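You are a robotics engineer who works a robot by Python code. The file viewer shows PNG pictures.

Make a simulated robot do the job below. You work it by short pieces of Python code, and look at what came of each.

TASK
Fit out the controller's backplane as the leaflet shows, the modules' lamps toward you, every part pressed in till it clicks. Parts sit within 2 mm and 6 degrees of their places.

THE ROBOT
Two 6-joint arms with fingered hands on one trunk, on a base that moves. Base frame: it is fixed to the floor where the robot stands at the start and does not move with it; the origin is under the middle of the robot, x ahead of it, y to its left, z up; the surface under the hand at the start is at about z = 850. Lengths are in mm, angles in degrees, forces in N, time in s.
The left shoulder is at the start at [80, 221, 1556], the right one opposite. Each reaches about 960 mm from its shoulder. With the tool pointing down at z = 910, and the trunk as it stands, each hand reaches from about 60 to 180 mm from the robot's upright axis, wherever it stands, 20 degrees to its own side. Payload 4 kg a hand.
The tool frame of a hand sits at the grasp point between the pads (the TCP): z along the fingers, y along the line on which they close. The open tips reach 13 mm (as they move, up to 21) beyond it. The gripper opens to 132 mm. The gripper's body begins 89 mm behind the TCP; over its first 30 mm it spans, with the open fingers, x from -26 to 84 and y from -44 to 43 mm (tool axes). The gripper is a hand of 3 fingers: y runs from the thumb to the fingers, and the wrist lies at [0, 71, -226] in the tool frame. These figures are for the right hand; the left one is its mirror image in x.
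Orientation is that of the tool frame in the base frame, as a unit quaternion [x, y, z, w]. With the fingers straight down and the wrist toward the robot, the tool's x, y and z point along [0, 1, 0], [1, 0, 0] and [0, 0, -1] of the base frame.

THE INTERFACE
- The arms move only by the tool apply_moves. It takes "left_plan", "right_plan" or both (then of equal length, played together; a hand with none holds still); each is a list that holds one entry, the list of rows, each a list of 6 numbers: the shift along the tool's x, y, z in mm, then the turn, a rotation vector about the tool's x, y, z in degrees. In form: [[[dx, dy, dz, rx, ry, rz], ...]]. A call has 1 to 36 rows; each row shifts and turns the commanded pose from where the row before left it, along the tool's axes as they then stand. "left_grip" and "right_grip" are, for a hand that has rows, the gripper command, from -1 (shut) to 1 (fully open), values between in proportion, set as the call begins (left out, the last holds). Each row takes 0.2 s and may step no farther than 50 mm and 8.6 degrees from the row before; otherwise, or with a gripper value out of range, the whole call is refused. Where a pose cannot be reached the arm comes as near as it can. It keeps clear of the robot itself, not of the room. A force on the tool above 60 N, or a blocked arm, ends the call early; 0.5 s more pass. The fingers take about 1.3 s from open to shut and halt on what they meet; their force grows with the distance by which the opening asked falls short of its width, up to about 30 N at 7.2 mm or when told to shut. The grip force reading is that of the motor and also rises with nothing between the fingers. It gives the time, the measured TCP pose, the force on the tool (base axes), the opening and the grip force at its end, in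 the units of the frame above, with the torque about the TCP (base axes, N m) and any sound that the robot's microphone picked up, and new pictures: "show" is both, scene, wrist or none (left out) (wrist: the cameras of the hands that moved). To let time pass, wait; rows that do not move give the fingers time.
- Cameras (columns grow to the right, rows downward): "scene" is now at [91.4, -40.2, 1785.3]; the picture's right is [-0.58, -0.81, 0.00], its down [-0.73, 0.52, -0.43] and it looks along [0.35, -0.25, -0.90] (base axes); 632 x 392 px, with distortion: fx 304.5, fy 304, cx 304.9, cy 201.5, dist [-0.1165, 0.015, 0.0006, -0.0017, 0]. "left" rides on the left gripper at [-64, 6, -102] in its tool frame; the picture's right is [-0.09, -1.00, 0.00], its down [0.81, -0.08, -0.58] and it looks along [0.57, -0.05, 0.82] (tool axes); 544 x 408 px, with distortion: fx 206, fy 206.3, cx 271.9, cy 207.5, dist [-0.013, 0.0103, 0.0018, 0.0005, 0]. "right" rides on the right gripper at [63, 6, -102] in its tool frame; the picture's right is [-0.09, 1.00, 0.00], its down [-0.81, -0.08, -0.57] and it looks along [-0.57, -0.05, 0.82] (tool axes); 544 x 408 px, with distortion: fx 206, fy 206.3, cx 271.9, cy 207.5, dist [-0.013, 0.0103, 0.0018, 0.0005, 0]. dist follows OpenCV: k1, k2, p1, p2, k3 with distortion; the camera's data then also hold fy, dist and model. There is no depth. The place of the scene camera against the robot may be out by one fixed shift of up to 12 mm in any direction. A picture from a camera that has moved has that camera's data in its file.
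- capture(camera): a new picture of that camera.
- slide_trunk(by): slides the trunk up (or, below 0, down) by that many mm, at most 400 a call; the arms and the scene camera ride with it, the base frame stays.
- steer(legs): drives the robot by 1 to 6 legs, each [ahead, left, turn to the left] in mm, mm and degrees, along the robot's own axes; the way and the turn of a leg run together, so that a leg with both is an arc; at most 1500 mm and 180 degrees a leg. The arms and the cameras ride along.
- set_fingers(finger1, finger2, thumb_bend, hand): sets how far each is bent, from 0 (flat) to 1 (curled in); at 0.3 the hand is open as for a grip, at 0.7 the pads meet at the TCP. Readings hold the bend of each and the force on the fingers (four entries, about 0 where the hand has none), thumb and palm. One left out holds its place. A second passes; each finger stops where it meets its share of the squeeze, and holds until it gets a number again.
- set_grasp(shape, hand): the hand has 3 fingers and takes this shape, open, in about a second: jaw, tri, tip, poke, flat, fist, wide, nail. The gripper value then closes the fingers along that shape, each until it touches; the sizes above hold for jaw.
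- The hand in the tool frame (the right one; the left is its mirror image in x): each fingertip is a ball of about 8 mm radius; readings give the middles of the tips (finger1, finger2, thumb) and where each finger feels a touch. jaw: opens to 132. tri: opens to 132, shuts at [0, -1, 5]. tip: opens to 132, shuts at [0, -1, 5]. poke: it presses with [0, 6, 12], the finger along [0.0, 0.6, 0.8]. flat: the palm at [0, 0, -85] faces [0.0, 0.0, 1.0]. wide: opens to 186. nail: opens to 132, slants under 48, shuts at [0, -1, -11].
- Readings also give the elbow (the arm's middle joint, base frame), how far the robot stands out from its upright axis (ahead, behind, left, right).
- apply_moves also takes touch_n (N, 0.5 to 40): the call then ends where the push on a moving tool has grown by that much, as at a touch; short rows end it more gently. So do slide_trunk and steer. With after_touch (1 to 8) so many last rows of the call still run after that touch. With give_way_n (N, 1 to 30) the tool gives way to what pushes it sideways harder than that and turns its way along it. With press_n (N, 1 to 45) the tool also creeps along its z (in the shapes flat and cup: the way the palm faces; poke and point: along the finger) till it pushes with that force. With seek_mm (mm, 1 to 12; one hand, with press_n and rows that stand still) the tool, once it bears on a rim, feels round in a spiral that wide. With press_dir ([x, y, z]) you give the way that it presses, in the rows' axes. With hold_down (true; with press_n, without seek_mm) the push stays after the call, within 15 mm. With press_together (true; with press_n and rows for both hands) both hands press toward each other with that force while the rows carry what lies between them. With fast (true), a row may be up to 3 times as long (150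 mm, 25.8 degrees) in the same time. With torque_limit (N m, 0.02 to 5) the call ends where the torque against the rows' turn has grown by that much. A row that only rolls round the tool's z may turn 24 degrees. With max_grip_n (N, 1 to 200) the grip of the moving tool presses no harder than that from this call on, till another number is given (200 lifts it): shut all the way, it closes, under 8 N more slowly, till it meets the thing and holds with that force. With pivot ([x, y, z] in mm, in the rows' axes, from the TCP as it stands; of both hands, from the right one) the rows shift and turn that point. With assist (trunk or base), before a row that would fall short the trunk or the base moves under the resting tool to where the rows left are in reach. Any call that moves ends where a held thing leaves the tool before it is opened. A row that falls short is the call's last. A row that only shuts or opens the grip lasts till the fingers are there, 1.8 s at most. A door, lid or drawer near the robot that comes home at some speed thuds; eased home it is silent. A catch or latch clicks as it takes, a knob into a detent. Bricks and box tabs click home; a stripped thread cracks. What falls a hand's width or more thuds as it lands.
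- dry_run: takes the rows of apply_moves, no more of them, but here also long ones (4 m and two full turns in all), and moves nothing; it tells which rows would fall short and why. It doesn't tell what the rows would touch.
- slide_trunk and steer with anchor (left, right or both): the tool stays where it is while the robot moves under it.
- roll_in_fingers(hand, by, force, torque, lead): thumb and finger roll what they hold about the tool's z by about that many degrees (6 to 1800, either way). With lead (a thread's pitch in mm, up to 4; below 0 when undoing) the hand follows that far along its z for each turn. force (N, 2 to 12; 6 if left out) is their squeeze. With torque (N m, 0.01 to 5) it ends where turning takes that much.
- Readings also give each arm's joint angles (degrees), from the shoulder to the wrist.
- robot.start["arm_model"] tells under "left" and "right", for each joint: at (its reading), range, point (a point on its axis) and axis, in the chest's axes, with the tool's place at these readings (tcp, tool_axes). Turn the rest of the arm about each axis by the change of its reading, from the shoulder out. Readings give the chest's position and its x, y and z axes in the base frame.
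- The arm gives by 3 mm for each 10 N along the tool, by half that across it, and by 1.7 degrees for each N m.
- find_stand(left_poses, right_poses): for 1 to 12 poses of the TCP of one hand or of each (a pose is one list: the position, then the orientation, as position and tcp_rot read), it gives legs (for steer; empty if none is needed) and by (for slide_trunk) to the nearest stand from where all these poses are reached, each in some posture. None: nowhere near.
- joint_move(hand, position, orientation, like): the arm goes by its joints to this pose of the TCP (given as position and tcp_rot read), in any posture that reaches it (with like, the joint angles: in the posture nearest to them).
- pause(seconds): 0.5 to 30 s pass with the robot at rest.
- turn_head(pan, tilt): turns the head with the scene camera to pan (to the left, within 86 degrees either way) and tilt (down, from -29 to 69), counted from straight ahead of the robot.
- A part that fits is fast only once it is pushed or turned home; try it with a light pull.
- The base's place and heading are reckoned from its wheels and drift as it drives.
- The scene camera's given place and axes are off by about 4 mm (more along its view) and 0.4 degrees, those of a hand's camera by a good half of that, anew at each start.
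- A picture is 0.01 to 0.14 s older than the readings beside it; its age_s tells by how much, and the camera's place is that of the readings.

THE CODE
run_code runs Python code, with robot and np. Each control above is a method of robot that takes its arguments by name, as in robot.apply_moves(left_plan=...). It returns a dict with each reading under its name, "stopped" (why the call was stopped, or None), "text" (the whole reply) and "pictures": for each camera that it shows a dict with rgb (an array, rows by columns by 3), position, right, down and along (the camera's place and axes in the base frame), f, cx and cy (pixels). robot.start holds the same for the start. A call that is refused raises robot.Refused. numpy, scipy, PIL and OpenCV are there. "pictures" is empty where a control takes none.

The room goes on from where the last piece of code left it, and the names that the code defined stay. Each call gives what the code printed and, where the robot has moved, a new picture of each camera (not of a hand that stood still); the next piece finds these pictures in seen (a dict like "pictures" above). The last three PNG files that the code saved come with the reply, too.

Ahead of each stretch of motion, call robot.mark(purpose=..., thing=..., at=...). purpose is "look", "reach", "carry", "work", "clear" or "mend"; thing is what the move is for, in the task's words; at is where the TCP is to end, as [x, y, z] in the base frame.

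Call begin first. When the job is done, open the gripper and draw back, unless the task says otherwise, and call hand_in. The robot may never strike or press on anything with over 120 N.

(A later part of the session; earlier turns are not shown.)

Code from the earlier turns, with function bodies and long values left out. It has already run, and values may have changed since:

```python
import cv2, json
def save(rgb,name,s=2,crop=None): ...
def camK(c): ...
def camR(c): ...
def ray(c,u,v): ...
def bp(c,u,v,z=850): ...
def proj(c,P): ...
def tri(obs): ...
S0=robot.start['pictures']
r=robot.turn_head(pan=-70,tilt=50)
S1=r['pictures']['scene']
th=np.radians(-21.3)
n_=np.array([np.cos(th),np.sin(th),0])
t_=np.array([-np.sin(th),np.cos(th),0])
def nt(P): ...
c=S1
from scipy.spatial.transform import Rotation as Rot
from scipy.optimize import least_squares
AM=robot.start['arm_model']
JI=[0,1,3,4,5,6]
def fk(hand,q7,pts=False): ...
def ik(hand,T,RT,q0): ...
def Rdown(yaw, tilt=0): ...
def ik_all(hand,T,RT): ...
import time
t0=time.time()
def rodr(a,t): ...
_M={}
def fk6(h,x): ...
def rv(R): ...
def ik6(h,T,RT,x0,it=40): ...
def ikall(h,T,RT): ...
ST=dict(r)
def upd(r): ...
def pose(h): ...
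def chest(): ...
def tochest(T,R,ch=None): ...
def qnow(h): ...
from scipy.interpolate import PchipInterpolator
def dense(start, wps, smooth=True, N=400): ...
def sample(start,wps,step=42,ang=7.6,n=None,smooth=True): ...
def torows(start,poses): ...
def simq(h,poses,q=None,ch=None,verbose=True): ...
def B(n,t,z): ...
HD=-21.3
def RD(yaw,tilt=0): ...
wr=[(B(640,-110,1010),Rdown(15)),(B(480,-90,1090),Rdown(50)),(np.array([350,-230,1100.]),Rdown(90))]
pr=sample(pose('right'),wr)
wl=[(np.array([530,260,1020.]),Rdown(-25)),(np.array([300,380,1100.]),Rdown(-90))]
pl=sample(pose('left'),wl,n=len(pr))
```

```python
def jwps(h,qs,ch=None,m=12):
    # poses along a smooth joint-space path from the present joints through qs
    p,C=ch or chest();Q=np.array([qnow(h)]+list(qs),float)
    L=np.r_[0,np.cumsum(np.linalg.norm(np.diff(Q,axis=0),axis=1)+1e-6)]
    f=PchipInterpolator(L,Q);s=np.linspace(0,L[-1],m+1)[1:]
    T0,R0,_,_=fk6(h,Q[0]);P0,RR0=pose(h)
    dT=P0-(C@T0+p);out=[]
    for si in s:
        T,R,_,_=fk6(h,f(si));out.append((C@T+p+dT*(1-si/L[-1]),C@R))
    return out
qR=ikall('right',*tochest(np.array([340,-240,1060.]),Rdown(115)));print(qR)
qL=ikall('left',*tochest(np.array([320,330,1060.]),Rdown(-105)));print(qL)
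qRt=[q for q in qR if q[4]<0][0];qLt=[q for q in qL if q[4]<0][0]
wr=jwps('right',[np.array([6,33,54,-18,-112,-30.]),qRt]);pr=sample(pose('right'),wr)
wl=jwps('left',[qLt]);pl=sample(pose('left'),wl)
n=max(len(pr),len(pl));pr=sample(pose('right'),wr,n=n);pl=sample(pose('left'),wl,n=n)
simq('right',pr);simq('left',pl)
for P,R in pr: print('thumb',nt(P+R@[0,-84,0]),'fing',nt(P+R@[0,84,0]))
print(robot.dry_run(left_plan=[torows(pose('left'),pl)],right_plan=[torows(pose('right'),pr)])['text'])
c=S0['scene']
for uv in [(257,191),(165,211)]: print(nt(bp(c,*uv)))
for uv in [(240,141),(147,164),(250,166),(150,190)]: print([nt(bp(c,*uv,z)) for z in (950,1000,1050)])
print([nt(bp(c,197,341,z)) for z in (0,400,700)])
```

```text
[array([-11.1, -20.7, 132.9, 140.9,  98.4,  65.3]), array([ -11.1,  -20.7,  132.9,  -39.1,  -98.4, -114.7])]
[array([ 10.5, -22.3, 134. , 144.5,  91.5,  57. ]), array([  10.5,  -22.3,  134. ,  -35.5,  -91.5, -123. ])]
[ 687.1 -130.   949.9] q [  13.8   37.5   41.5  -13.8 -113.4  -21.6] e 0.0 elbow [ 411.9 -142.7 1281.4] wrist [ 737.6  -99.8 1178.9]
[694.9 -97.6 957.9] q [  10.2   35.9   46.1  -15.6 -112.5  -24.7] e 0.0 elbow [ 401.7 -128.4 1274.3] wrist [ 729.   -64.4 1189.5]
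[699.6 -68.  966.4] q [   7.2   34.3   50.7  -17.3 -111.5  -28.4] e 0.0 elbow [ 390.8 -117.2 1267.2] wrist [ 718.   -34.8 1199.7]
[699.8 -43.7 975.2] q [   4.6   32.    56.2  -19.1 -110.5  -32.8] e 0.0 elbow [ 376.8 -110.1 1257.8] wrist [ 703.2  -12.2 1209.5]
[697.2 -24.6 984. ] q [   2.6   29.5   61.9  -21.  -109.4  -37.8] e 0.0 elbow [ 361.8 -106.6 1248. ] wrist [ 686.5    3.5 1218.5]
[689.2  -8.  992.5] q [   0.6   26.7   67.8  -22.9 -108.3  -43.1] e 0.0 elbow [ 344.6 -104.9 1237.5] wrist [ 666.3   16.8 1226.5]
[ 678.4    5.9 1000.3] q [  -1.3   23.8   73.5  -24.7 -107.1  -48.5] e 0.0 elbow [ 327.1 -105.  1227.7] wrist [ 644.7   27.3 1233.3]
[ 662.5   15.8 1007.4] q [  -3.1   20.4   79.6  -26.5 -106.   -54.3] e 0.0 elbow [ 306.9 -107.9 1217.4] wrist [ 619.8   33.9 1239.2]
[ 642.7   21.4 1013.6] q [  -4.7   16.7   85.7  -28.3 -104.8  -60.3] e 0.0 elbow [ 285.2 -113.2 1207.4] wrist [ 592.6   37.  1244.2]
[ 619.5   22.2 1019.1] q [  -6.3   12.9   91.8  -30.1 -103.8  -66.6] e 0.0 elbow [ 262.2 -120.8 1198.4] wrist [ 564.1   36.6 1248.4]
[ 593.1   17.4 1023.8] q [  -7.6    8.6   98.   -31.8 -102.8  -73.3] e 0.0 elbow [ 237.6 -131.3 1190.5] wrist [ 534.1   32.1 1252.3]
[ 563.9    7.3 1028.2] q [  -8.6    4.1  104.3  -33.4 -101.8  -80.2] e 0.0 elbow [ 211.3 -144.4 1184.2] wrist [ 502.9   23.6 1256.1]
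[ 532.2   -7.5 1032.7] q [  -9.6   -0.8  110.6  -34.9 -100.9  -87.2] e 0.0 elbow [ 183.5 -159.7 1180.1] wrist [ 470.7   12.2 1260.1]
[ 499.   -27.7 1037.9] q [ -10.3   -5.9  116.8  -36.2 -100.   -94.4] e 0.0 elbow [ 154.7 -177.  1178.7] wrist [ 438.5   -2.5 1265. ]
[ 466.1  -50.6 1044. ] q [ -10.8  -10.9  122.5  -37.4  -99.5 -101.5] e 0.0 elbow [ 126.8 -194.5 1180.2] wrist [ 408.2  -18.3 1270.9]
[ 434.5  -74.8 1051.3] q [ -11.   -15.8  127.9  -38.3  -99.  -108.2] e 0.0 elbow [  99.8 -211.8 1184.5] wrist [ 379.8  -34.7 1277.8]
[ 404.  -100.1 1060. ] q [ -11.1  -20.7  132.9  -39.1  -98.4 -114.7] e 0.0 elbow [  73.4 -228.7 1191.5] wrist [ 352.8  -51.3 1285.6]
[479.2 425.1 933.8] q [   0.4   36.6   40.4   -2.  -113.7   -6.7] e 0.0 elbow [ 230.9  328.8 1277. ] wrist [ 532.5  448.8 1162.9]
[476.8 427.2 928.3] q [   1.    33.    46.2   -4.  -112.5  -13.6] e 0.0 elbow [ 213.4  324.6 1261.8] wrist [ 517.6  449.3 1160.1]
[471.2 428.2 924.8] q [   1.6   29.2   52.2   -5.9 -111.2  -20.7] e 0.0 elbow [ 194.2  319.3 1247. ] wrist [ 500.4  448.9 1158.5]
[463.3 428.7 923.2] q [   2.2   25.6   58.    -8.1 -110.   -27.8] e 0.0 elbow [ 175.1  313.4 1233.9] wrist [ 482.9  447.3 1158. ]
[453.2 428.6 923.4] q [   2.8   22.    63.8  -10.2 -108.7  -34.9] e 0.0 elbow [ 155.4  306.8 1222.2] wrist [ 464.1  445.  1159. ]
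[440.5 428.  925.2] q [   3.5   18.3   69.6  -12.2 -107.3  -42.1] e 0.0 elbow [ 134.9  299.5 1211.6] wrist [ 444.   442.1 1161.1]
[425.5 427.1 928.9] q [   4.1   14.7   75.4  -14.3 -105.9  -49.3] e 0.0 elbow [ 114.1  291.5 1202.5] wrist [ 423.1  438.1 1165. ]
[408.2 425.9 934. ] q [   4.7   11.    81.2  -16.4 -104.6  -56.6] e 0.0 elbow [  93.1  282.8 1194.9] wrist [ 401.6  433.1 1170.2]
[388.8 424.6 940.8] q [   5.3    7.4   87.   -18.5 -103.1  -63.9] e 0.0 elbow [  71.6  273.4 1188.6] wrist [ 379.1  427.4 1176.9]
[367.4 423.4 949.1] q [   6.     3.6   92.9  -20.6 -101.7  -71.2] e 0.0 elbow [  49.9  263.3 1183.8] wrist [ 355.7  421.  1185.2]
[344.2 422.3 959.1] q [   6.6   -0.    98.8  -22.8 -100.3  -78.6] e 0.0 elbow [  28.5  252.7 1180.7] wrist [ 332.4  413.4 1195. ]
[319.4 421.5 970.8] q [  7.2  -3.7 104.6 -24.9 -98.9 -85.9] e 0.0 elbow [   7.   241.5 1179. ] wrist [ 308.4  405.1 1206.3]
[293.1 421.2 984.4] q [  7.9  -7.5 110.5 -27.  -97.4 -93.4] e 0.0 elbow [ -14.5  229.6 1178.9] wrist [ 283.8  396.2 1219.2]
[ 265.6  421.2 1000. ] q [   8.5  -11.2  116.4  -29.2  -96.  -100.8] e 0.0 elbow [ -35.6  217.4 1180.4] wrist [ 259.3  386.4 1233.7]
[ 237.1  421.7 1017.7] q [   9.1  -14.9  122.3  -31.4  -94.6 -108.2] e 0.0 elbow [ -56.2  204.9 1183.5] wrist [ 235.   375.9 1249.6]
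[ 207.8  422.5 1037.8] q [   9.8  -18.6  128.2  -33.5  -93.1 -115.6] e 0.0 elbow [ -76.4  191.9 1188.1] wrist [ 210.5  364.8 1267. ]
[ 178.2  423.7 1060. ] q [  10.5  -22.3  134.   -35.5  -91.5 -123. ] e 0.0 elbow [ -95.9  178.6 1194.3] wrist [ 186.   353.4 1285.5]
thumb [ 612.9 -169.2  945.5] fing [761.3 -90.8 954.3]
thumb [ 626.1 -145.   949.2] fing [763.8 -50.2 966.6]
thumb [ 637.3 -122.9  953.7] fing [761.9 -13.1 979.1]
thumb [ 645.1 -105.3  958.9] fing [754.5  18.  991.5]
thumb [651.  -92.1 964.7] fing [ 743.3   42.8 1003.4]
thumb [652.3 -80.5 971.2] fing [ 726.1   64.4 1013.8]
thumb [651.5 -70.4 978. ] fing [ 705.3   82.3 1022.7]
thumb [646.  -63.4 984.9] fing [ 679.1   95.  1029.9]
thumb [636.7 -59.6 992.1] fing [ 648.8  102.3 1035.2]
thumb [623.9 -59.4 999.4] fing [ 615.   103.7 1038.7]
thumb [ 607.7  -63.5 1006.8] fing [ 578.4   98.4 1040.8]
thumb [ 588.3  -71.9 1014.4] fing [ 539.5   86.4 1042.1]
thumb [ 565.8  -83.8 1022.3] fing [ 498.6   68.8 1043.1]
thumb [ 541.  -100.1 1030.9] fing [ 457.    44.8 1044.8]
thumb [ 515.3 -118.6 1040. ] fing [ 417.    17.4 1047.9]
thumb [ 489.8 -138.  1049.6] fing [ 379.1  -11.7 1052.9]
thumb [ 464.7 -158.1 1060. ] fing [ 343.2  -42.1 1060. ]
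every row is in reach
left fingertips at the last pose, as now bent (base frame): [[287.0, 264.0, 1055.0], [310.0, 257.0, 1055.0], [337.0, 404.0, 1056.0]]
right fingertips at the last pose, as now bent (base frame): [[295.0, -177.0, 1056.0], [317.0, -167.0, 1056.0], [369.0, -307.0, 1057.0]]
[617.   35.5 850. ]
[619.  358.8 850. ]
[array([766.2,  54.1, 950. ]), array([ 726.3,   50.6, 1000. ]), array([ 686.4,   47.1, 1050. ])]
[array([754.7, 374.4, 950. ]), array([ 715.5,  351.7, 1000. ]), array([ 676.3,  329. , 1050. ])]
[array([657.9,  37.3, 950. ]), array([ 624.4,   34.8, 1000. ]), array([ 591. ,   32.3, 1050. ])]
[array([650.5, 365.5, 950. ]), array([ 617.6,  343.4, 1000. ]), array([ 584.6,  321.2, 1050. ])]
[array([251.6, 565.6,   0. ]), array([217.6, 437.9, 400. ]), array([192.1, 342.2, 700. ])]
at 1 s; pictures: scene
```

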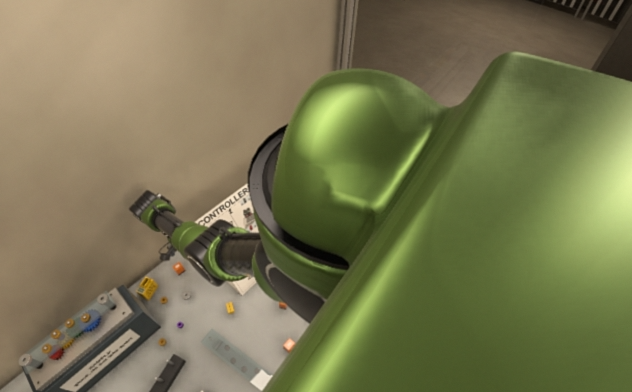

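```python
def Ry(a): return Rot.from_euler('y',a,degrees=True).as_matrix()
def Rz(a): return Rot.from_euler('z',a,degrees=True).as_matrix()
def Rx(a): return Rot.from_euler('x',a,degrees=True).as_matrix()
wr=[(B(662,-125,975),Ry(-14)@Rdown(10)),(B(540,-100,1035),Ry(-24)@Rdown(55)),(np.array([340,-240,1060.]),Rdown(115))]
wl=[(np.array([575,235,985.]),Ry(-17)@Rdown(-12)),(np.array([460,280,1040.]),Ry(-20)@Rdown(-55)),(np.array([320,330,1060.]),Rdown(-105))]
n=max(len(sample(pose('right'),wr)),len(sample(pose('left'),wl)));pr=sample(pose('right'),wr,n=n);pl=sample(pose('left'),wl,n=n)
simq('right',pr);simq('left',pl)
for P,R in pr: print('thumb',nt(P+R@[0,-84,0]),'fing',nt(P+R@[0,84,0]),'cam',nt(P+R@[84,0,-100]))
print(robot.dry_run(left_plan=[torows(pose('left'),pl)],right_plan=[torows(pose('right'),pr)])['text'])
```

```text
[ 669.8 -146.3  957.5] q [  15.8   29.7   56.7  -13.2 -116.   -22.8] e 10.4 elbow [ 373.4 -155.7 1248.8] wrist [ 710.8 -123.5 1189.3]
[ 663.7 -129.4  971.2] q [  14.2   23.5   69.5  -13.6 -116.   -25.9] e 9.9 elbow [ 338.3 -153.8 1226.8] wrist [ 679.2 -111.3 1206.6]
[ 656.  -116.9  983.3] q [  12.1   19.7   77.1  -16.5 -116.   -30.6] e 7.5 elbow [ 315.8 -150.6 1215.5] wrist [ 655.5  -95.7 1218.8]
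[ 640.6 -108.9  995.2] q [   9.9   15.8   84.7  -20.6 -116.   -36.5] e 7.0 elbow [ 291.1 -149.3 1205. ] wrist [ 627.6  -81.6 1229.7]
[ 619.4 -104.3 1006.5] q [   8.    11.    92.8  -24.4 -116.   -42.7] e 3.2 elbow [ 261.4 -151.4 1194.8] wrist [ 593.4  -72.6 1239.4]
[ 595.1 -102.1 1016.9] q [   6.1    5.9  100.6  -27.7 -115.   -48.6] e 0.0 elbow [ 229.  -156.5 1186.5] wrist [ 555.8  -67.6 1247.5]
[ 570.6 -101.2 1025.8] q [   4.3    0.7  107.8  -30.5 -112.5  -54. ] e 0.0 elbow [ 196.1 -164.1 1181.1] wrist [ 517.8  -65.6 1253.5]
[ 548.4 -100.5 1032.7] q [   2.5   -4.3  113.7  -32.7 -108.9  -58.7] e 0.0 elbow [ 164.8 -173.3 1178.8] wrist [ 482.2  -65.6 1257. ]
[ 530.2  -99.2 1037.6] q [   1.2   -7.3  117.4  -34.3 -106.7  -64.6] e 0.0 elbow [ 146.  -180.  1178.8] wrist [ 459.9  -65.  1260.7]
[ 512.9  -98.  1042. ] q [  -0.1   -9.1  120.   -35.7 -106.1  -71.6] e 0.0 elbow [ 135.4 -184.4 1179.3] wrist [ 445.6  -63.1 1265.9]
[ 495.9  -97.  1046.2] q [  -1.4  -10.8  122.4  -36.9 -105.4  -78.4] e 0.0 elbow [ 125.3 -189.2 1180.1] wrist [ 431.5  -61.1 1270.8]
[ 479.3  -96.3 1050. ] q [  -2.9  -12.4  124.6  -37.8 -104.5  -85. ] e 0.0 elbow [ 115.6 -194.4 1181.3] wrist [ 417.7  -59.  1275.2]
[ 463.2  -96.  1053.3] q [  -4.4  -14.1  126.6  -38.5 -103.5  -91.3] e 0.0 elbow [ 106.5 -200.1 1182.7] wrist [ 404.2  -56.9 1278.9]
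[ 447.5  -96.1 1056.1] q [  -6.   -15.7  128.5  -39.  -102.4  -97.5] e 0.0 elbow [  97.7 -206.4 1184.4] wrist [ 390.9  -55.  1281.9]
[ 432.4  -96.8 1058.2] q [  -7.7  -17.4  130.2  -39.3 -101.2 -103.4] e 0.0 elbow [  89.3 -213.2 1186.4] wrist [ 377.9  -53.3 1284.1]
[ 417.9  -98.1 1059.5] q [  -9.4  -19.   131.7  -39.3  -99.9 -109.1] e 0.0 elbow [  81.2 -220.6 1188.7] wrist [ 365.2  -52.  1285.4]
[ 404.  -100.1 1060. ] q [ -11.1  -20.7  132.9  -39.1  -98.4 -114.7] e 0.0 elbow [  73.4 -228.7 1191.5] wrist [ 352.8  -51.3 1285.6]
[472.5 424.7 957.4] q [  -0.3   30.8   54.9   -3.1 -116.    -4. ] e 22.4 elbow [ 204.7  315.3 1252.9] wrist [ 520.5  436.2 1189.1]
[462.6 426.3 972. ] q [  -0.3   23.9   69.    -6.2 -116.    -8.7] e 29.4 elbow [ 169.4  301.8 1228.2] wrist [ 490.2  424.7 1207.8]
[450.7 427.8 984.7] q [  -0.1   17.9   80.2   -8.8 -116.   -13.6] e 23.8 elbow [ 136.3  289.8 1210.5] wrist [ 456.9  414.3 1221.3]
[436.  428.8 995.9] q [  -0.4   15.1   86.   -14.  -116.   -21.5] e 29.3 elbow [ 120.7  283.  1203.6] wrist [ 441.   405.5 1232.1]
[ 417.7  429.3 1006.7] q [  -0.6   11.9   92.   -19.1 -116.   -29.8] e 31.1 elbow [ 102.   275.5 1196.5] wrist [ 421.   396.3 1241.9]
[ 397.   429.2 1016.7] q [  -0.6    8.3   98.2  -23.9 -116.   -38.2] e 27.8 elbow [  80.6  267.3 1190. ] wrist [ 397.6  387.1 1250.2]
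[ 375.   428.9 1025.7] q [  -0.5    4.4  104.1  -28.1 -116.   -46.3] e 19.0 elbow [  57.3  258.6 1184.7] wrist [ 371.8  378.1 1257. ]
[ 353.   428.5 1033.2] q [  -0.2    0.4  109.6  -31.6 -116.   -53.9] e 5.0 elbow [  32.8  249.5 1180.9] wrist [ 344.9  369.6 1262. ]
[ 331.9  428.  1038.9] q [   0.1   -3.7  114.5  -34.2 -113.4  -60.9] e 0.0 elbow [   8.1  240.1 1179. ] wrist [ 318.2  361.7 1265.3]
[ 312.3  427.7 1043. ] q [   1.1   -6.3  117.8  -35.8 -111.1  -68.9] e 0.0 elbow [  -7.8  233.8 1178.8] wrist [ 299.2  360.3 1269.2]
[ 292.9  427.4 1046.9] q [   2.3   -8.4  120.6  -37.  -109.1  -77.3] e 0.0 elbow [ -20.5  228.2 1179.1] wrist [ 282.8  360.6 1273.3]
[ 273.6  427.  1050.4] q [   3.5  -10.5  123.3  -37.7 -106.8  -85.4] e 0.0 elbow [ -33.1  222.  1180. ] wrist [ 266.6  360.4 1277.1]
[ 254.3  426.5 1053.6] q [   4.8  -12.7  125.7  -38.  -104.2  -93.2] e 0.0 elbow [ -45.7  215.1 1181.5] wrist [ 250.4  359.9 1280.3]
[ 235.2  425.9 1056.2] q [   6.1  -14.9  128.1  -38.  -101.4 -100.9] e 0.0 elbow [ -58.2  207.4 1183.6] wrist [ 234.3  358.9 1282.9]
[ 216.1  425.3 1058.2] q [   7.5  -17.3  130.2  -37.5  -98.4 -108.4] e 0.0 elbow [ -70.8  198.8 1186.3] wrist [ 218.3  357.5 1284.7]
[ 197.1  424.5 1059.5] q [   8.9  -19.7  132.2  -36.7  -95.1 -115.7] e 0.0 elbow [ -83.4  189.3 1189.9] wrist [ 202.2  355.7 1285.6]
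[ 178.3  423.7 1060. ] q [  10.5  -22.3  134.   -35.5  -91.5 -123. ] e 0.0 elbow [ -95.9  178.6 1194.3] wrist [ 186.   353.4 1285.5]
thumb [ 594.5 -182.4  948.7] fing [ 745.1 -110.1  966.2] cam [ 623.7  -73.9 1055.9]
thumb [ 592.6 -170.6  953.8] fing [734.7 -88.1 988.6] cam [ 602.4  -63.9 1066.1]
thumb [ 591.  -165.7  962.3] fing [ 721.1  -68.1 1004.3] cam [ 582.5  -57.7 1073.6]
thumb [ 582.8 -165.8  973.3] fing [ 698.3  -52.  1017.1] cam [ 556.8  -56.7 1080.7]
thumb [ 569.8 -168.4  984.2] fing [ 668.9  -40.3 1028.9] cam [ 526.4  -60.5 1087.1]
thumb [ 554.6 -172.3  994.7] fing [ 635.6  -31.9 1039.1] cam [ 494.3  -67.7 1092.4]
thumb [ 539.8 -176.3 1004.3] fing [ 601.4  -26.1 1047.3] cam [ 463.2  -77.3 1096.3]
thumb [ 527.7 -179.4 1012.4] fing [ 569.   -21.6 1053. ] cam [ 436.1  -88.  1098.2]
thumb [ 519.3 -180.7 1020. ] fing [ 541.1  -17.8 1055.1] cam [ 417.1  -98.2 1102.9]
thumb [ 511.4 -180.8 1028. ] fing [ 514.4  -15.2 1056.1] cam [ 402.5 -107.7 1111.1]
thumb [ 504.  -179.9 1035.3] fing [ 487.8  -14.1 1057. ] cam [ 389.6 -116.9 1119.3]
thumb [ 497.1 -178.  1042. ] fing [ 461.6  -14.6 1058. ] cam [ 378.4 -125.7 1127.4]
thumb [ 490.4 -175.2 1047.9] fing [ 436.   -16.7 1058.8] cam [ 368.9 -134.  1135.3]
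thumb [ 484.  -171.7 1052.7] fing [ 411.1  -20.5 1059.5] cam [ 361.  -141.7 1142.6]
thumb [ 477.6 -167.6 1056.4] fing [ 387.2  -26.  1060. ] cam [ 354.6 -148.7 1149.3]
thumb [ 471.2 -163.  1058.9] fing [ 364.5  -33.2 1060.2] cam [ 349.6 -155.1 1155.2]
thumb [ 464.7 -158.1 1060. ] fing [ 343.2  -42.1 1060. ] cam [ 345.9 -160.8 1160. ]
left hand would fall short: row 1, 2, 3, 4, 5, 6, 7, 8, 9, 10, 11, 12, 13, 14, 15, 16, 17 (row 1: joint 5 at its end (1 is at the shoulder); short by 18.0 mm and 7.0 degrees; another posture of the arm reaches the last pose; with assist the robot looks for a place from which the rows are in reach)
right hand would fall short: row 1, 2, 3, 4, 5, 6, 7, 8, 9, 10, 11, 12, 13, 15 (row 1: joint 5 at its end (1 is at the shoulder); short by 25.0 mm and 7.0 degrees; another posture of the arm reaches the last pose; with assist the robot looks for a place from which the rows are in reach)
left fingertips at the last pose, as now bent (base frame): [[287.0, 263.0, 1055.0], [311.0, 257.0, 1055.0], [338.0, 404.0, 1056.0]]
right fingertips at the last pose, as now bent (base frame): [[296.0, -177.0, 1056.0], [317.0, -167.0, 1056.0], [369.0, -307.0, 1057.0]]
at 1 s; pictures: scene
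```

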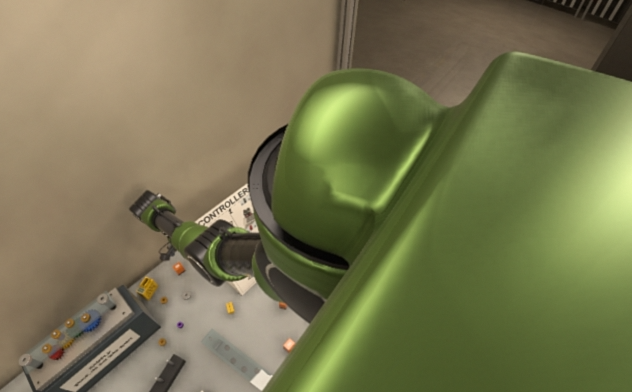

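```python
def relax(h,wps,lim=108,q=None,ch=None):
    # keep positions, lean the tool as little as needed to keep the wrist pitch inside lim
    p,C=ch or chest();q=qnow(h) if q is None else q;out=[]
    rg=_M[h][5].copy();rg[4]=[-lim,lim];rg[3]=[-158,158];rg[5]=[-166,166];rg[2]=[8,142]
    for P,R in wps:
        T,RT=tochest(np.array(P,float),R,(p,C))
        def f(x):
            t,Rr,_,_=fk6(h,x);return np.r_[(t-T)*3,60*rv(Rr@RT.T)]
        s=least_squares(f,np.clip(q,rg[:,0]+.01,rg[:,1]-.01),bounds=(rg[:,0],rg[:,1]))
        q=s.x;out.append((np.array(P,float),C@fk6(h,q)[1]))
    return out
wr=[(B(668,-125,965),Ry(-14)@Rdown(10)),(B(610,-92,1005),Ry(-20)@Rdown(35)),(B(530,-88,1035),Ry(-24)@Rdown(60)),(np.array([340,-240,1060.]),Rdown(115))]
wl=[(np.array([590,228,965.]),Ry(-14)@Rdown(-8)),(np.array([535,252,1005.]),Ry(-20)@Rdown(-30)),(np.array([460,280,1040.]),Ry(-22)@Rdown(-58)),(np.array([320,330,1060.]),Rdown(-105))]
wr=relax('right',wr);wl=relax('left',wl)
n=max(len(sample(pose('right'),wr)),len(sample(pose('left'),wl)));pr=sample(pose('right'),wr,n=n);pl=sample(pose('left'),wl,n=n)
print([round(o[0][4]) for o in simq('right',pr,verbose=False)],[round(o[0][4]) for o in simq('left',pl,verbose=False)])
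for P,R in pr: print('thumb',nt(P+R@[0,-84,0]),'fing',nt(P+R@[0,84,0]))
d=robot.dry_run(left_plan=[torows(pose('left'),pl)],right_plan=[torows(pose('right'),pr)]);print(d['text']);print(d.keys())
```

```text
[-116, -114, -116, -116, -116, -116, -116, -116, -116, -116, -116, -116, -116, -116, -116, -116, -116, -116, -116, -116, -116, -116, -116, -116, -116, -115, -113, -112, -111, -110, -110] [-116, -116, -116, -116, -116, -116, -116, -116, -116, -116, -116, -116, -116, -116, -116, -116, -116, -116, -116, -113, -114, -115, -116, -114, -111, -108, -116, -93, -92, -88, -94]
thumb [ 596.5 -176.7  962.3] fing [ 746.2 -101.4  950.9]
thumb [ 596.4 -167.1  976.3] fing [737.3 -77.5 957.7]
thumb [ 595.8 -165.1  982.4] fing [726.8 -61.2 966.4]
thumb [ 594.4 -164.9  986.7] fing [714.6 -48.2 974.8]
thumb [ 592.4 -166.1  989.3] fing [700.8 -37.8 983.1]
thumb [ 590.  -167.8  990.6] fing [685.9 -29.8 991.5]
thumb [ 587.4 -169.4  991.1] fing [ 670.2  -23.5 1000.2]
thumb [ 584.6 -170.3  990.9] fing [ 654.1  -18.4 1009.5]
thumb [ 581.8 -169.8  990.5] fing [ 638.   -14.1 1019.6]
thumb [ 575.2 -167.1  988.2] fing [ 623.5  -12.4 1032.4]
thumb [ 566.2 -164.1  985.9] fing [ 607.5  -12.5 1045.4]
thumb [ 555.8 -160.8  983.7] fing [ 590.9  -14.3 1058.2]
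thumb [ 544.7 -157.   981.4] fing [ 574.6  -17.7 1070.4]
thumb [ 533.5 -152.6  978.8] fing [ 559.3  -22.3 1081.7]
thumb [ 523.1 -147.6  975.9] fing [ 545.8  -28.  1091.7]
thumb [ 511.5 -141.2  972.5] fing [ 536.7  -35.3 1100.5]
thumb [ 499.3 -133.6  969.7] fing [ 529.1  -43.6 1108.3]
thumb [ 488.1 -125.4  967.6] fing [ 520.8  -52.6 1115.3]
thumb [ 477.8 -116.7  966.2] fing [ 511.9  -62.1 1121.4]
thumb [ 468.6 -107.6  965.8] fing [ 502.4  -71.9 1126.4]
thumb [460.4 -98.4 966.2] fing [ 492.3  -82.  1130.3]
thumb [453.3 -89.3 967.5] fing [ 481.7  -92.2 1133. ]
thumb [447.2 -80.3 969.7] fing [ 470.6 -102.2 1134.6]
thumb [442.2 -71.8 972.7] fing [ 459.  -112.1 1135. ]
thumb [438.2 -63.8 976.6] fing [ 447.2 -121.5 1134.1]
thumb [435.2 -56.6 981.3] fing [ 435.1 -130.5 1132.2]
thumb [433.1 -50.3 986.6] fing [ 422.9 -138.8 1129.1]
thumb [431.9 -45.  992.6] fing [ 410.6 -146.3 1124.9]
thumb [431.5 -40.9 999.1] fing [ 398.5 -153.  1119.8]
thumb [ 431.8  -38.1 1005.9] fing [ 386.7 -158.8 1113.8]
thumb [ 432.7  -36.6 1013.1] fing [ 375.2 -163.6 1106.9]
left hand would fall short: row 1, 3, 5, 6, 7, 8, 9, 10, 11, 12, 13, 14, 15, 16, 18, 19, 20, 21, 22, 23, 24, 25, 26, 27, 28, 29, 30, 31 (row 1: joint 5 at its end (1 is at the shoulder); short by 6.0 mm and 4.0 degrees; another posture of the arm reaches the last pose; with assist the robot looks for a place from which the rows are in reach)
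right hand would fall short: row 1, 3, 16, 17, 18, 19, 20, 21, 22, 23, 24, 25, 26, 27 (row 1: joint 5 at its end (1 is at the shoulder); short by 22.0 mm and 5.0 degrees; another posture of the arm reaches the last pose; with assist the robot looks for a place from which the rows are in reach)
left fingertips at the last pose, as now bent (base frame): [[291.0, 277.0, 1104.0], [275.0, 275.0, 1086.0], [347.0, 393.0, 1029.0]]
right fingertips at the last pose, as now bent (base frame): [[285.0, -272.0, 1104.0], [304.0, -286.0, 1109.0], [383.0, -193.0, 1022.0]]
dict_keys(['stopped', 'text', 'left hand would fall short', 'right hand would fall short', 'left fingertips at the last pose, as now bent (base frame)', 'right fingertips at the last pose, as now bent (base frame)', 'pictures'])
at 1 s; pictures: scene
```

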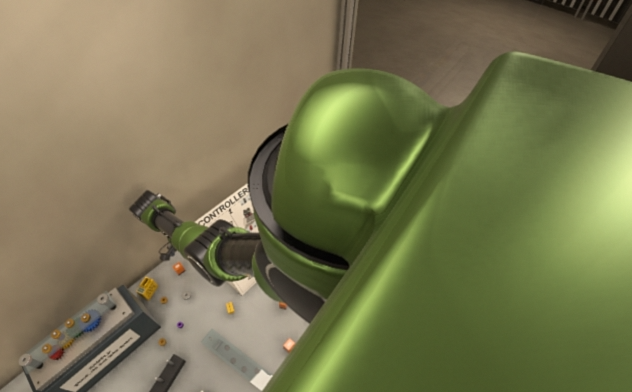

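```python
def ikw(h,T,RT,x0,lim=108,wr_=40,it=80):
    rg=_M[h][5].copy();rg[4]=[-lim,lim];rg[3]=[-158,158];rg[5]=[-166,166];rg[2]=[8,142]
    x=np.clip(np.array(x0,float),rg[:,0],rg[:,1])
    for k in range(it):
        t,R,P,A=fk6(h,x)
        e=np.r_[T-t,wr_*rv(RT@R.T)];J=np.vstack([np.cross(A,t-P).T,wr_*A.T])
        free=np.ones(6,bool)
        for _ in range(3):
            Jf=J*free;d=np.degrees(np.linalg.solve(Jf.T@Jf+4*np.eye(6),Jf.T@e))
            bad=((x<=rg[:,0]+1e-6)&(d<0))|((x>=rg[:,1]-1e-6)&(d>0))
            if not bad.any(): break
            free&=~bad
        m=np.abs(d).max()
        if m>10: d*=10/m
        x=np.clip(x+d,rg[:,0],rg[:,1])
        if m<1e-3: break
    return x
def relax(h,wps,lim=108,q=None,ch=None):
    p,C=ch or chest();q=qnow(h) if q is None else q;out=[]
    for P,R in wps:
        T,RT=tochest(np.array(P,float),R,(p,C));q=ikw(h,T,RT,q,lim)
        out.append((np.array(P,float),C@fk6(h,q)[1]))
    return out
wr=[(B(668,-125,965),Ry(-14)@Rdown(10)),(B(610,-92,1005),Ry(-20)@Rdown(35)),(B(530,-88,1035),Ry(-24)@Rdown(60)),(np.array([340,-240,1060.]),Rdown(115))]
wl=[(np.array([590,228,965.]),Ry(-14)@Rdown(-8)),(np.array([535,252,1005.]),Ry(-20)@Rdown(-30)),(np.array([460,280,1040.]),Ry(-22)@Rdown(-58)),(np.array([320,330,1060.]),Rdown(-105))]
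wr=relax('right',wr);wl=relax('left',wl)
n=max(len(sample(pose('right'),wr)),len(sample(pose('left'),wl)));pr=sample(pose('right'),wr,n=n);pl=sample(pose('left'),wl,n=n)
print([round(o[0][4]) for o in simq('right',pr,verbose=False)],[round(o[0][4]) for o in simq('left',pl,verbose=False)])
for P,R in pr: print('thumb',nt(P+R@[0,-84,0]),'fing',nt(P+R@[0,84,0]))
d=robot.dry_run(left_plan=[torows(pose('left'),pl)],right_plan=[torows(pose('right'),pr)]);print(d['text'])
```

```text
[-116, -116, -116, -116, -116, -116, -116, -116, -116, -116, -116, -116, -116, -116, -116, -116, -116, -116, -116, -116, -116] [-116, -116, -116, -116, -116, -116, -116, -116, -116, -116, -116, -116, -116, -116, -116, -116, -116, -116, -116, -116, -116]
thumb [ 595.9 -173.9  964.3] fing [745.8 -99.3 951.7]
thumb [ 595.3 -164.8  978.1] fing [736.6 -76.  958.8]
thumb [ 594.1 -162.8  984.8] fing [725.7 -59.8 967.2]
thumb [ 592.3 -163.   989.6] fing [712.9 -47.  975.1]
thumb [ 589.9 -164.6  992.7] fing [698.6 -36.9 982.7]
thumb [ 587.2 -166.8  994.6] fing [683.1 -29.  990.6]
thumb [ 584.2 -168.8  995.6] fing [666.8 -22.6 998.8]
thumb [ 581.2 -169.9  996.3] fing [ 650.1  -17.1 1007.8]
thumb [ 577.2 -169.1  996.4] fing [ 634.   -12.6 1018.2]
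thumb [ 570.6 -167.7  995.5] fing [ 617.9  -10.2 1029.8]
thumb [ 562.3 -166.2  994.4] fing [ 600.8   -9.6 1041.5]
thumb [ 552.5 -164.4  993. ] fing [ 583.   -10.6 1053.3]
thumb [ 541.4 -162.2  991.4] fing [ 564.8  -12.9 1064.8]
thumb [ 529.2 -159.4  989.6] fing [ 546.4  -16.3 1076. ]
thumb [ 515.8 -156.   987.9] fing [ 528.   -20.5 1086.4]
thumb [ 500.8 -152.6  986.6] fing [ 509.   -25.6 1096.2]
thumb [ 484.  -149.1  985.4] fing [ 489.4  -31.8 1105.6]
thumb [ 465.5 -145.5  984.5] fing [ 469.4  -39.  1114.4]
thumb [ 445.3 -141.9  983.8] fing [ 449.1  -47.1 1122.5]
thumb [ 423.5 -138.3  983.5] fing [ 428.5  -55.9 1129.8]
thumb [ 400.2 -134.9  983.6] fing [ 407.7  -65.3 1136.4]
left hand would fall short: row 1, 2, 3, 4, 5, 6, 7, 8, 9, 10, 11, 12, 13, 14, 15, 16, 17, 18 (row 1: joint 5 at its end (1 is at the shoulder); short by 14.0 mm and 6.0 degrees; no clear posture reaches the last pose from here; it does with the base 450.0 mm ahead and 0.0 to the left; with assist the robot looks for a place from which the rows are in reach)
right hand would fall short: row 1, 2, 3, 5, 8 (row 1: joint 5 at its end (1 is at the shoulder); short by 30.0 mm and 6.0 degrees; no clear posture reaches the last pose from here; it does with the base 318.0 mm ahead and 318.0 to the left; with assist the robot looks for a place from which the rows are in reach)
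left fingertips at the last pose, as now bent (base frame): [[327.0, 320.0, 1133.0], [339.0, 300.0, 1125.0], [296.0, 349.0, 990.0]]
right fingertips at the last pose, as now bent (base frame): [[344.0, -220.0, 1134.0], [351.0, -199.0, 1124.0], [320.0, -265.0, 993.0]]
at 1 s; pictures: scene
```

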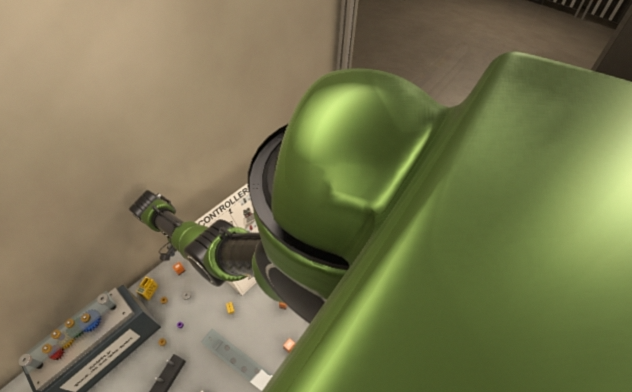

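```python
h='right';q=qnow(h);print(q,_M[h][5])
for P,R in [(B(668,-125,965),Ry(-14)@Rdown(10)),(B(610,-92,1005),Ry(-20)@Rdown(35)),(B(530,-88,1035),Ry(-24)@Rdown(60)),(np.array([340,-240,1060.]),Rdown(115))]:
    T,RT=tochest(P,R);q=ikw(h,T,RT,q);t,Rr,_,_=fk6(h,q);print(q,t-T,np.degrees(rv(RT@Rr.T)))
```

```text
[  17.8   37.4   40.4  -12.5 -115.8  -19.3] [[-107.  107.]
 [ -66.  124.]
 [   2.  147.]
 [-164.  164.]
 [-115.  115.]
 [-172.  172.]]
[  13.7   54.6    8.   -12.6 -107.9  -22.6] [ 2.2 -0.5 -1.4] [ -4.4 -21.4   1.4]
[  13.5   55.     8.   -17.  -108.   -74.9] [ 8.9 -2.9 -8.3] [-29.3 -39.9 -19.4]
[  14.5   51.5    8.   -11.1 -108.  -116. ] [ 13.9  -4.4 -14.4] [-51.6 -60.8 -33. ]
[   8.    42.6    8.    -6.1 -108.  -156.4] [ 32.2  -5.1 -50.5] [-47.1 -81.5 -16.4]
at 1 s; pictures: none, as the robot has not moved
```

```python
from scipy.optimize import brentq
def fkb(h,q,ch=None):
    p,C=ch or chest();T,R,_,_=fk6(h,q);return C@T+p,C@R
def blend(h,qt,tfun=None,zfun=None,m=8):
    q0=qnow(h);qs=[]
    for s in np.linspace(0,1,m+1)[1:]:
        q=q0+(qt-q0)*s
        if s<1:
            q[4]=max(q[4],-111)
            for _ in range(3):
                if tfun: q[0]=brentq(lambda a: nt(fkb(h,np.r_[a,q[1:]])[0])[1]-tfun(s),-50,50)
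                if zfun: q[2]=brentq(lambda a: fkb(h,np.r_[q[:2],a,q[3:]])[0][2]-zfun(s),20,146)
        qs.append(q)
    return qs
qsr=blend('right',qRt,tfun=lambda s:np.interp(s,[0,.125,.3,.7,1],[-166,-125,-98,-90,-100]),zfun=lambda s:np.interp(s,[0,.3,1],[945,985,1060]))
qsl=blend('left',qLt,zfun=lambda s:np.interp(s,[0,.3,1],[943,980,1060]))
wr=jwps('right',qsr,m=24);wl=jwps('left',qsl,m=24)
n=max(len(sample(pose('right'),wr)),len(sample(pose('left'),wl)));pr=sample(pose('right'),wr,n=n);pl=sample(pose('left'),wl,n=n)
simq('right',pr);simq('left',pl)
for P,R in pr: print('thumb',nt(P+R@[0,-84,0]),'fing',nt(P+R@[0,84,0]))
d=robot.dry_run(left_plan=[torows(pose('left'),pl)],right_plan=[torows(pose('right'),pr)]);print(d['text'])
```

```text
[ 689.7 -150.7  946.4] q [  16.4   36.    44.   -13.4 -112.4  -22.8] e 0.0 elbow [ 405.6 -154.9 1274.4] wrist [ 734.5 -126.6 1177.3]
[ 699.3 -135.3  952.7] q [  15.    33.2   50.4  -14.7 -110.7  -27.2] e 0.0 elbow [ 391.2 -150.4 1262.6] wrist [ 724.8 -113.4 1186.7]
[ 698.4 -121.   961.6] q [  13.6   29.6   58.2  -16.2 -110.3  -32.7] e 0.0 elbow [ 371.7 -147.4 1248.3] wrist [ 709.  -101.9 1197. ]
[ 688.2 -110.3  970.8] q [  12.5   25.6   66.2  -18.  -110.4  -39.1] e 0.0 elbow [ 349.3 -146.4 1233.7] wrist [ 688.3  -93.7 1206.7]
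[ 673.1 -102.6  979.7] q [  11.4   21.4   74.1  -19.9 -110.3  -45.8] e 0.0 elbow [ 325.2 -147.  1220.3] wrist [ 664.2  -88.  1215.5]
[657.6 -97.7 987.9] q [  10.6   17.4   81.3  -21.7 -109.4  -52.3] e 0.0 elbow [ 301.3 -148.8 1209.2] wrist [ 639.2  -84.8 1223.3]
[638.5 -95.  995.8] q [   9.7   13.3   88.1  -23.6 -108.3  -58.9] e 0.0 elbow [ 276.4 -151.6 1199.5] wrist [ 612.2  -82.7 1230.5]
[ 616.5  -94.  1003.4] q [   8.8    9.3   94.7  -25.4 -107.1  -65.6] e 0.0 elbow [ 251.1 -155.3 1191.6] wrist [ 584.1  -81.2 1237.3]
[ 592.7  -92.7 1010.8] q [   7.5    5.3  100.7  -27.2 -106.   -72. ] e 0.0 elbow [ 226.1 -159.2 1185.8] wrist [ 555.6  -78.6 1243.9]
[ 567.7  -91.5 1017.9] q [   6.     1.6  106.2  -28.9 -104.9  -78.2] e 0.0 elbow [ 202.  -163.8 1181.8] wrist [ 527.4  -75.  1250.3]
[ 542.2  -91.1 1024.8] q [   4.3   -2.1  111.4  -30.6 -103.8  -84.2] e 0.0 elbow [ 178.6 -169.5 1179.5] wrist [ 499.4  -71.5 1256.5]
[ 516.7  -91.5 1031.5] q [   2.4   -5.6  116.   -32.2 -102.8  -89.9] e 0.0 elbow [ 156.5 -176.2 1178.7] wrist [ 472.2  -68.  1262.5]
[ 491.5  -92.9 1037.9] q [   0.3   -9.   120.3  -33.8 -101.8  -95.5] e 0.0 elbow [ 135.6 -184.2 1179.3] wrist [ 445.9  -64.9 1268.2]
[ 467.3  -95.  1044.1] q [  -2.1  -12.3  124.2  -35.2 -100.9 -100.8] e 0.0 elbow [ 116.4 -193.5 1181.1] wrist [ 420.6  -61.9 1273.5]
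[ 444.5  -96.9 1049.6] q [  -4.8  -15.3  127.5  -36.6 -100.  -105.8] e 0.0 elbow [  99.5 -203.9 1183.9] wrist [ 396.8  -58.4 1278. ]
[ 423.4  -98.3 1054.9] q [  -7.8  -18.1  130.4  -37.9  -99.2 -110.4] e 0.0 elbow [  85.2 -215.7 1187.4] wrist [ 374.3  -54.7 1282. ]
[ 404.  -100.1 1060. ] q [ -11.1  -20.7  132.9  -39.1  -98.4 -114.7] e 0.0 elbow [  73.4 -228.7 1191.5] wrist [ 352.8  -51.3 1285.6]
[496.1 430.9 945.2] q [   0.3   37.5   41.1   -1.3 -113.    -4.7] e 0.0 elbow [ 235.6  330.1 1281.5] wrist [ 540.3  450.5 1176.6]
[507.6 438.2 951.3] q [   0.7   34.6   47.8   -3.  -111.3  -10.3] e 0.0 elbow [ 221.6  326.7 1268.7] wrist [ 531.2  452.1 1186.1]
[511.4 443.2 959.1] q [   1.3   31.2   55.2   -4.8 -110.3  -16.7] e 0.0 elbow [ 204.4  322.2 1254.6] wrist [ 517.3  452.4 1195.2]
[506.3 445.2 966.7] q [   1.9   27.5   62.6   -6.9 -109.9  -24. ] e 0.0 elbow [ 184.9  316.5 1240.4] wrist [ 499.2  451.4 1202.9]
[495.8 445.6 974. ] q [   2.6   23.5   69.9   -9.1 -109.4  -31.6] e 0.0 elbow [ 163.8  309.8 1227. ] wrist [ 478.   449.  1209.7]
[484.3 445.9 981.2] q [   3.2   19.8   76.6  -11.3 -108.   -39. ] e 0.0 elbow [ 143.2  302.6 1215.7] wrist [ 456.3  445.4 1215.9]
[469.7 445.5 988.3] q [   3.9   16.1   83.   -13.4 -106.5  -46.5] e 0.0 elbow [ 122.   294.6 1205.8] wrist [ 433.1  440.8 1221.8]
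[450.6 444.  995.6] q [   4.5   12.2   89.3  -15.7 -105.   -54.1] e 0.0 elbow [  99.9  285.7 1197.2] wrist [ 408.4  434.9 1228. ]
[ 428.2  441.9 1002.8] q [   5.2    8.3   95.4  -17.9 -103.5  -61.9] e 0.0 elbow [  77.2  275.9 1190.1] wrist [ 382.6  428.1 1234.3]
[ 402.9  439.5 1010.1] q [   5.9    4.4  101.4  -20.2 -102.   -69.7] e 0.0 elbow [  54.4  265.4 1184.7] wrist [ 356.4  420.3 1241.1]
[ 374.9  436.9 1017.4] q [   6.5    0.5  107.1  -22.4 -100.5  -77.5] e 0.0 elbow [  31.3  254.1 1181. ] wrist [ 329.8  411.7 1248.1]
[ 344.9  434.4 1024.8] q [  7.2  -3.5 112.6 -24.7 -99.  -85.4] e 0.0 elbow [   8.5  242.3 1179.1] wrist [ 303.4  402.5 1255.3]
[ 313.   431.9 1032.1] q [  7.9  -7.4 117.8 -26.9 -97.4 -93.2] e 0.0 elbow [ -14.   229.9 1178.9] wrist [ 277.4  392.7 1262.4]
[ 280.   429.7 1039.4] q [   8.6  -11.2  122.6  -29.1  -95.9 -100.9] e 0.0 elbow [ -35.9  217.2 1180.5] wrist [ 252.3  382.7 1269.4]
[ 246.1  427.5 1046.4] q [   9.2  -15.   126.9  -31.3  -94.5 -108.5] e 0.0 elbow [ -56.9  204.4 1183.6] wrist [ 228.8  372.8 1275.6]
[ 212.1  425.5 1053. ] q [   9.9  -18.7  130.7  -33.4  -93.  -115.8] e 0.0 elbow [ -76.9  191.4 1188.3] wrist [ 206.6  363.  1280.9]
[ 178.2  423.7 1060. ] q [  10.5  -22.3  134.   -35.5  -91.5 -123. ] e 0.0 elbow [ -95.9  178.6 1194.3] wrist [ 186.   353.4 1285.5]
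thumb [ 614.7 -187.8  939.1] fing [ 764.6 -113.5  953.7]
thumb [ 629.1 -179.4  939.1] fing [769.4 -91.1 966.3]
thumb [ 634.4 -172.3  943.4] fing [762.4 -69.7 979.8]
thumb [ 631.5 -168.5  949.8] fing [744.9 -52.  991.9]
thumb [ 624.5 -167.2  956.7] fing [ 721.6  -38.  1002.8]
thumb [ 618.  -167.7  963.5] fing [ 697.2  -27.8 1012.4]
thumb [ 608.4 -169.4  971.1] fing [ 668.5  -20.6 1020.6]
thumb [ 596.3 -172.   979.5] fing [ 636.7  -16.1 1027.3]
thumb [ 582.5 -173.1  988.6] fing [ 602.8  -12.3 1033. ]
thumb [ 567.6 -173.1  998.1] fing [ 567.9   -9.8 1037.7]
thumb [ 552.  -172.8 1007.9] fing [ 532.4   -9.4 1041.8]
thumb [ 536.1 -172.  1017.7] fing [ 497.2  -10.9 1045.3]
thumb [ 520.2 -171.2 1027.3] fing [ 462.8  -14.7 1048.5]
thumb [ 504.8 -169.8 1036.6] fing [ 429.7  -20.3 1051.5]
thumb [ 490.4 -167.1 1045. ] fing [ 398.6  -26.7 1054.2]
thumb [ 477.1 -162.9 1052.8] fing [ 369.7  -33.7 1057.1]
thumb [ 464.7 -158.1 1060. ] fing [ 343.2  -42.1 1060. ]
every row is in reach
left fingertips at the last pose, as now bent (base frame): [[287.0, 263.0, 1055.0], [311.0, 257.0, 1055.0], [338.0, 404.0, 1056.0]]
right fingertips at the last pose, as now bent (base frame): [[295.0, -177.0, 1056.0], [317.0, -167.0, 1056.0], [369.0, -307.0, 1057.0]]
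at 1 s; pictures: scene
```

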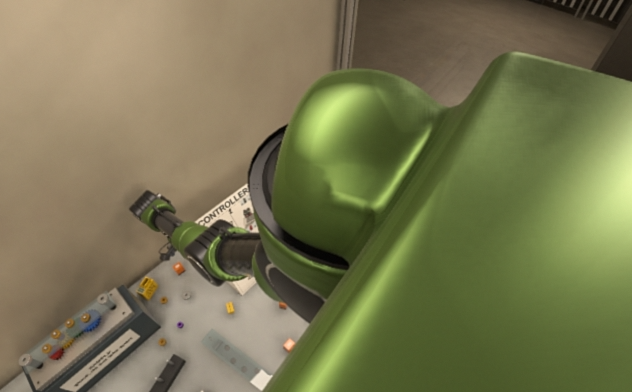

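```python
def brief(r,hands=('left','right')):
    print('t',r.get('clock'),'stopped:',r.get('stopped'))
    for h in hands:
        print(h,'pos',np.array(r[h+'_position']),'F',np.array(r[h+'_force']),'w',r[h+'_grip_width'],'gf',r[h+'_gripper_force'],'q',np.array(r[h+'_joint angles'])[JI])
    known=('clock','left_','right_','trunk travel','robot x','stands out','chest','head pan')
    for l in r['text'].split('\n'):
        if not l.startswith(known): print('  >',l)
robot.mark(purpose='clear',thing='hands clear of the leaflet before driving',at=[340,-240,1060])
r=upd(robot.apply_moves(left_plan=[torows(pose('left'),pl)],right_plan=[torows(pose('right'),pr)],left_grip=0.1,right_grip=0.1))
brief(r)
```

```text
t 5.4 stopped: None
left pos [ 319.1  331.2 1059.2] F [-0.4  0.8  0.3] w 72.8 gf 0.0 q [  11.2  -22.4  134.1  -34.8  -90.9 -123.4]
right pos [ 337.3 -237.9 1061.3] F [-0.9  0.5 -0.6] w 72.3 gf 0.1 q [ -11.7  -20.9  133.3  -39.5  -98.8 -114.5]
  > left joints allow a turn about the tool's z of: [20.0, -30.0]
  > right joints allow a turn about the tool's z of: [20.0, -50.0]
at 5 s; pictures: scene, right, left
```

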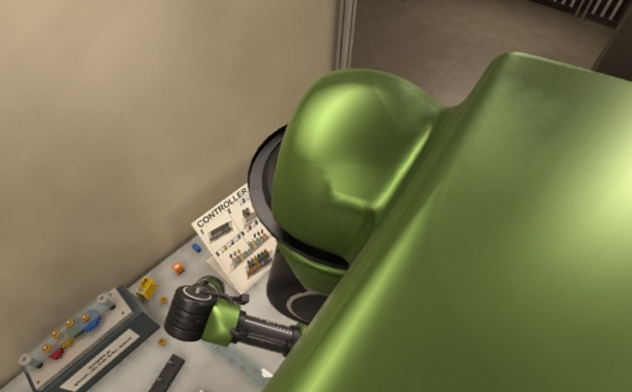

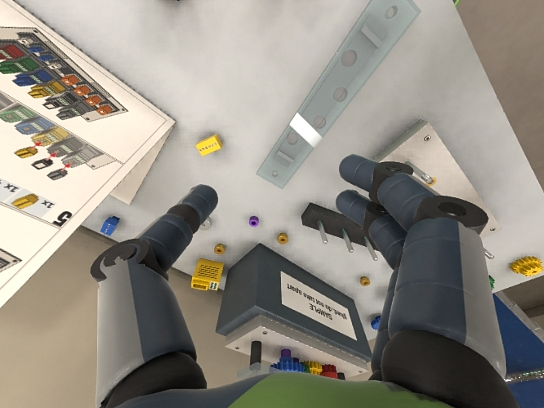

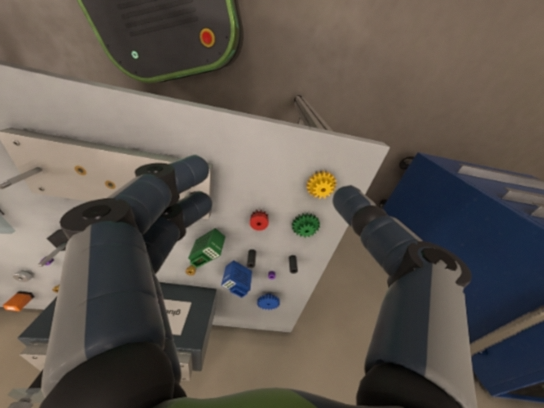

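```python
S2=dict(seen)
robot.mark(purpose='look',thing='leaflet and backplane',at=[float(v) for v in B(317,-760,1060)])
r=upd(robot.steer(legs=[[-118,-512,-21.3]]));brief(r);print(r['robot x, y, heading'],nt(np.r_[r['robot x, y, heading'][:2],0]))
r=upd(robot.turn_head(pan=0,tilt=60));S3=r['pictures']['scene']
save(S3['rgb'],'s3.png',3,(110,60,530,350))
```

```text
t 8.7 stopped: None
left pos [ 204.9 -276.5 1060.9] F [0.4 0.7 0.1] w 72.8 gf 0.1 q [  11.   -22.3  134.1  -35.1  -91.1 -123.4]
right pos [  15.  -815.7 1061.7] F [-1.   0.4 -0.2] w 72.3 gf 0.0 q [ -11.6  -20.9  133.3  -39.4  -98.8 -114.5]
[-213.4, -470.4, -21.0] [ -27.9 -515.8    0. ]
at 10 s; pictures: scene, right, left, s3.png
```

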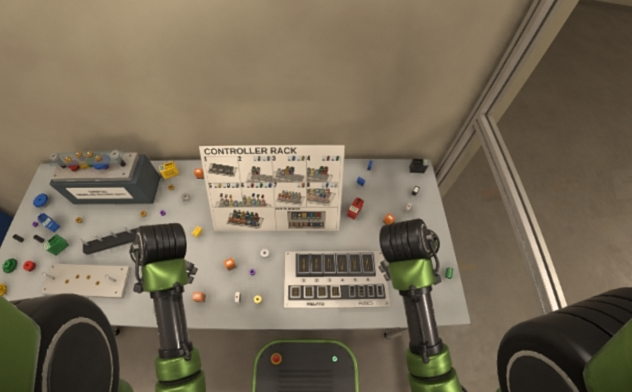

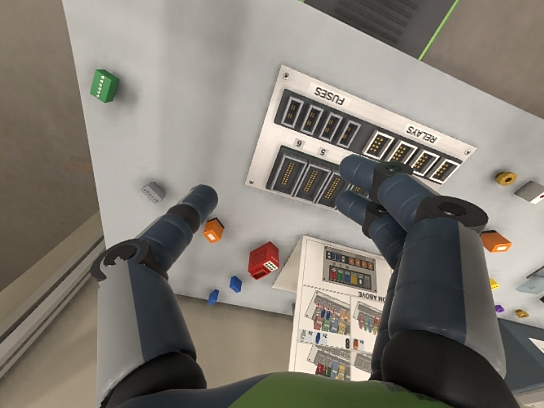

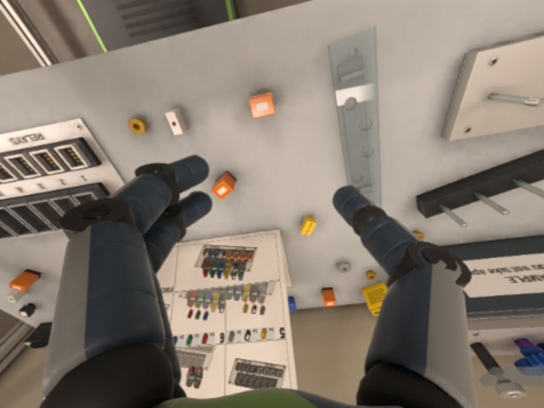

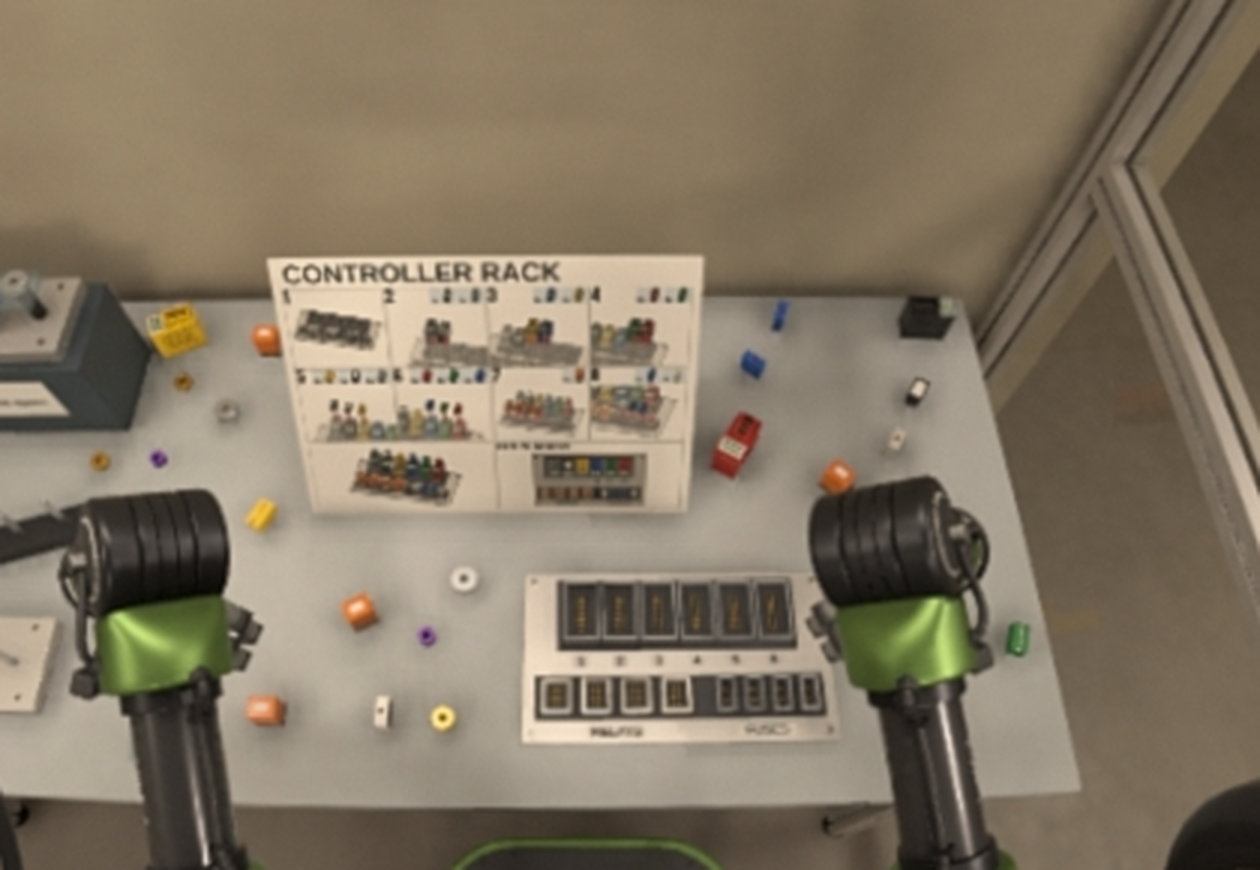

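```python
V3=dict(seen)
save(np.rot90(V3['right']['rgb'],2),'a.png',3)
save(np.rot90(V3['left']['rgb'],2),'b.png',3)
save(np.rot90(S2['right']['rgb'],2),'c.png',5,(344,80,544,408))
```

```text
at 10 s; pictures: a.png, b.png, c.png
```

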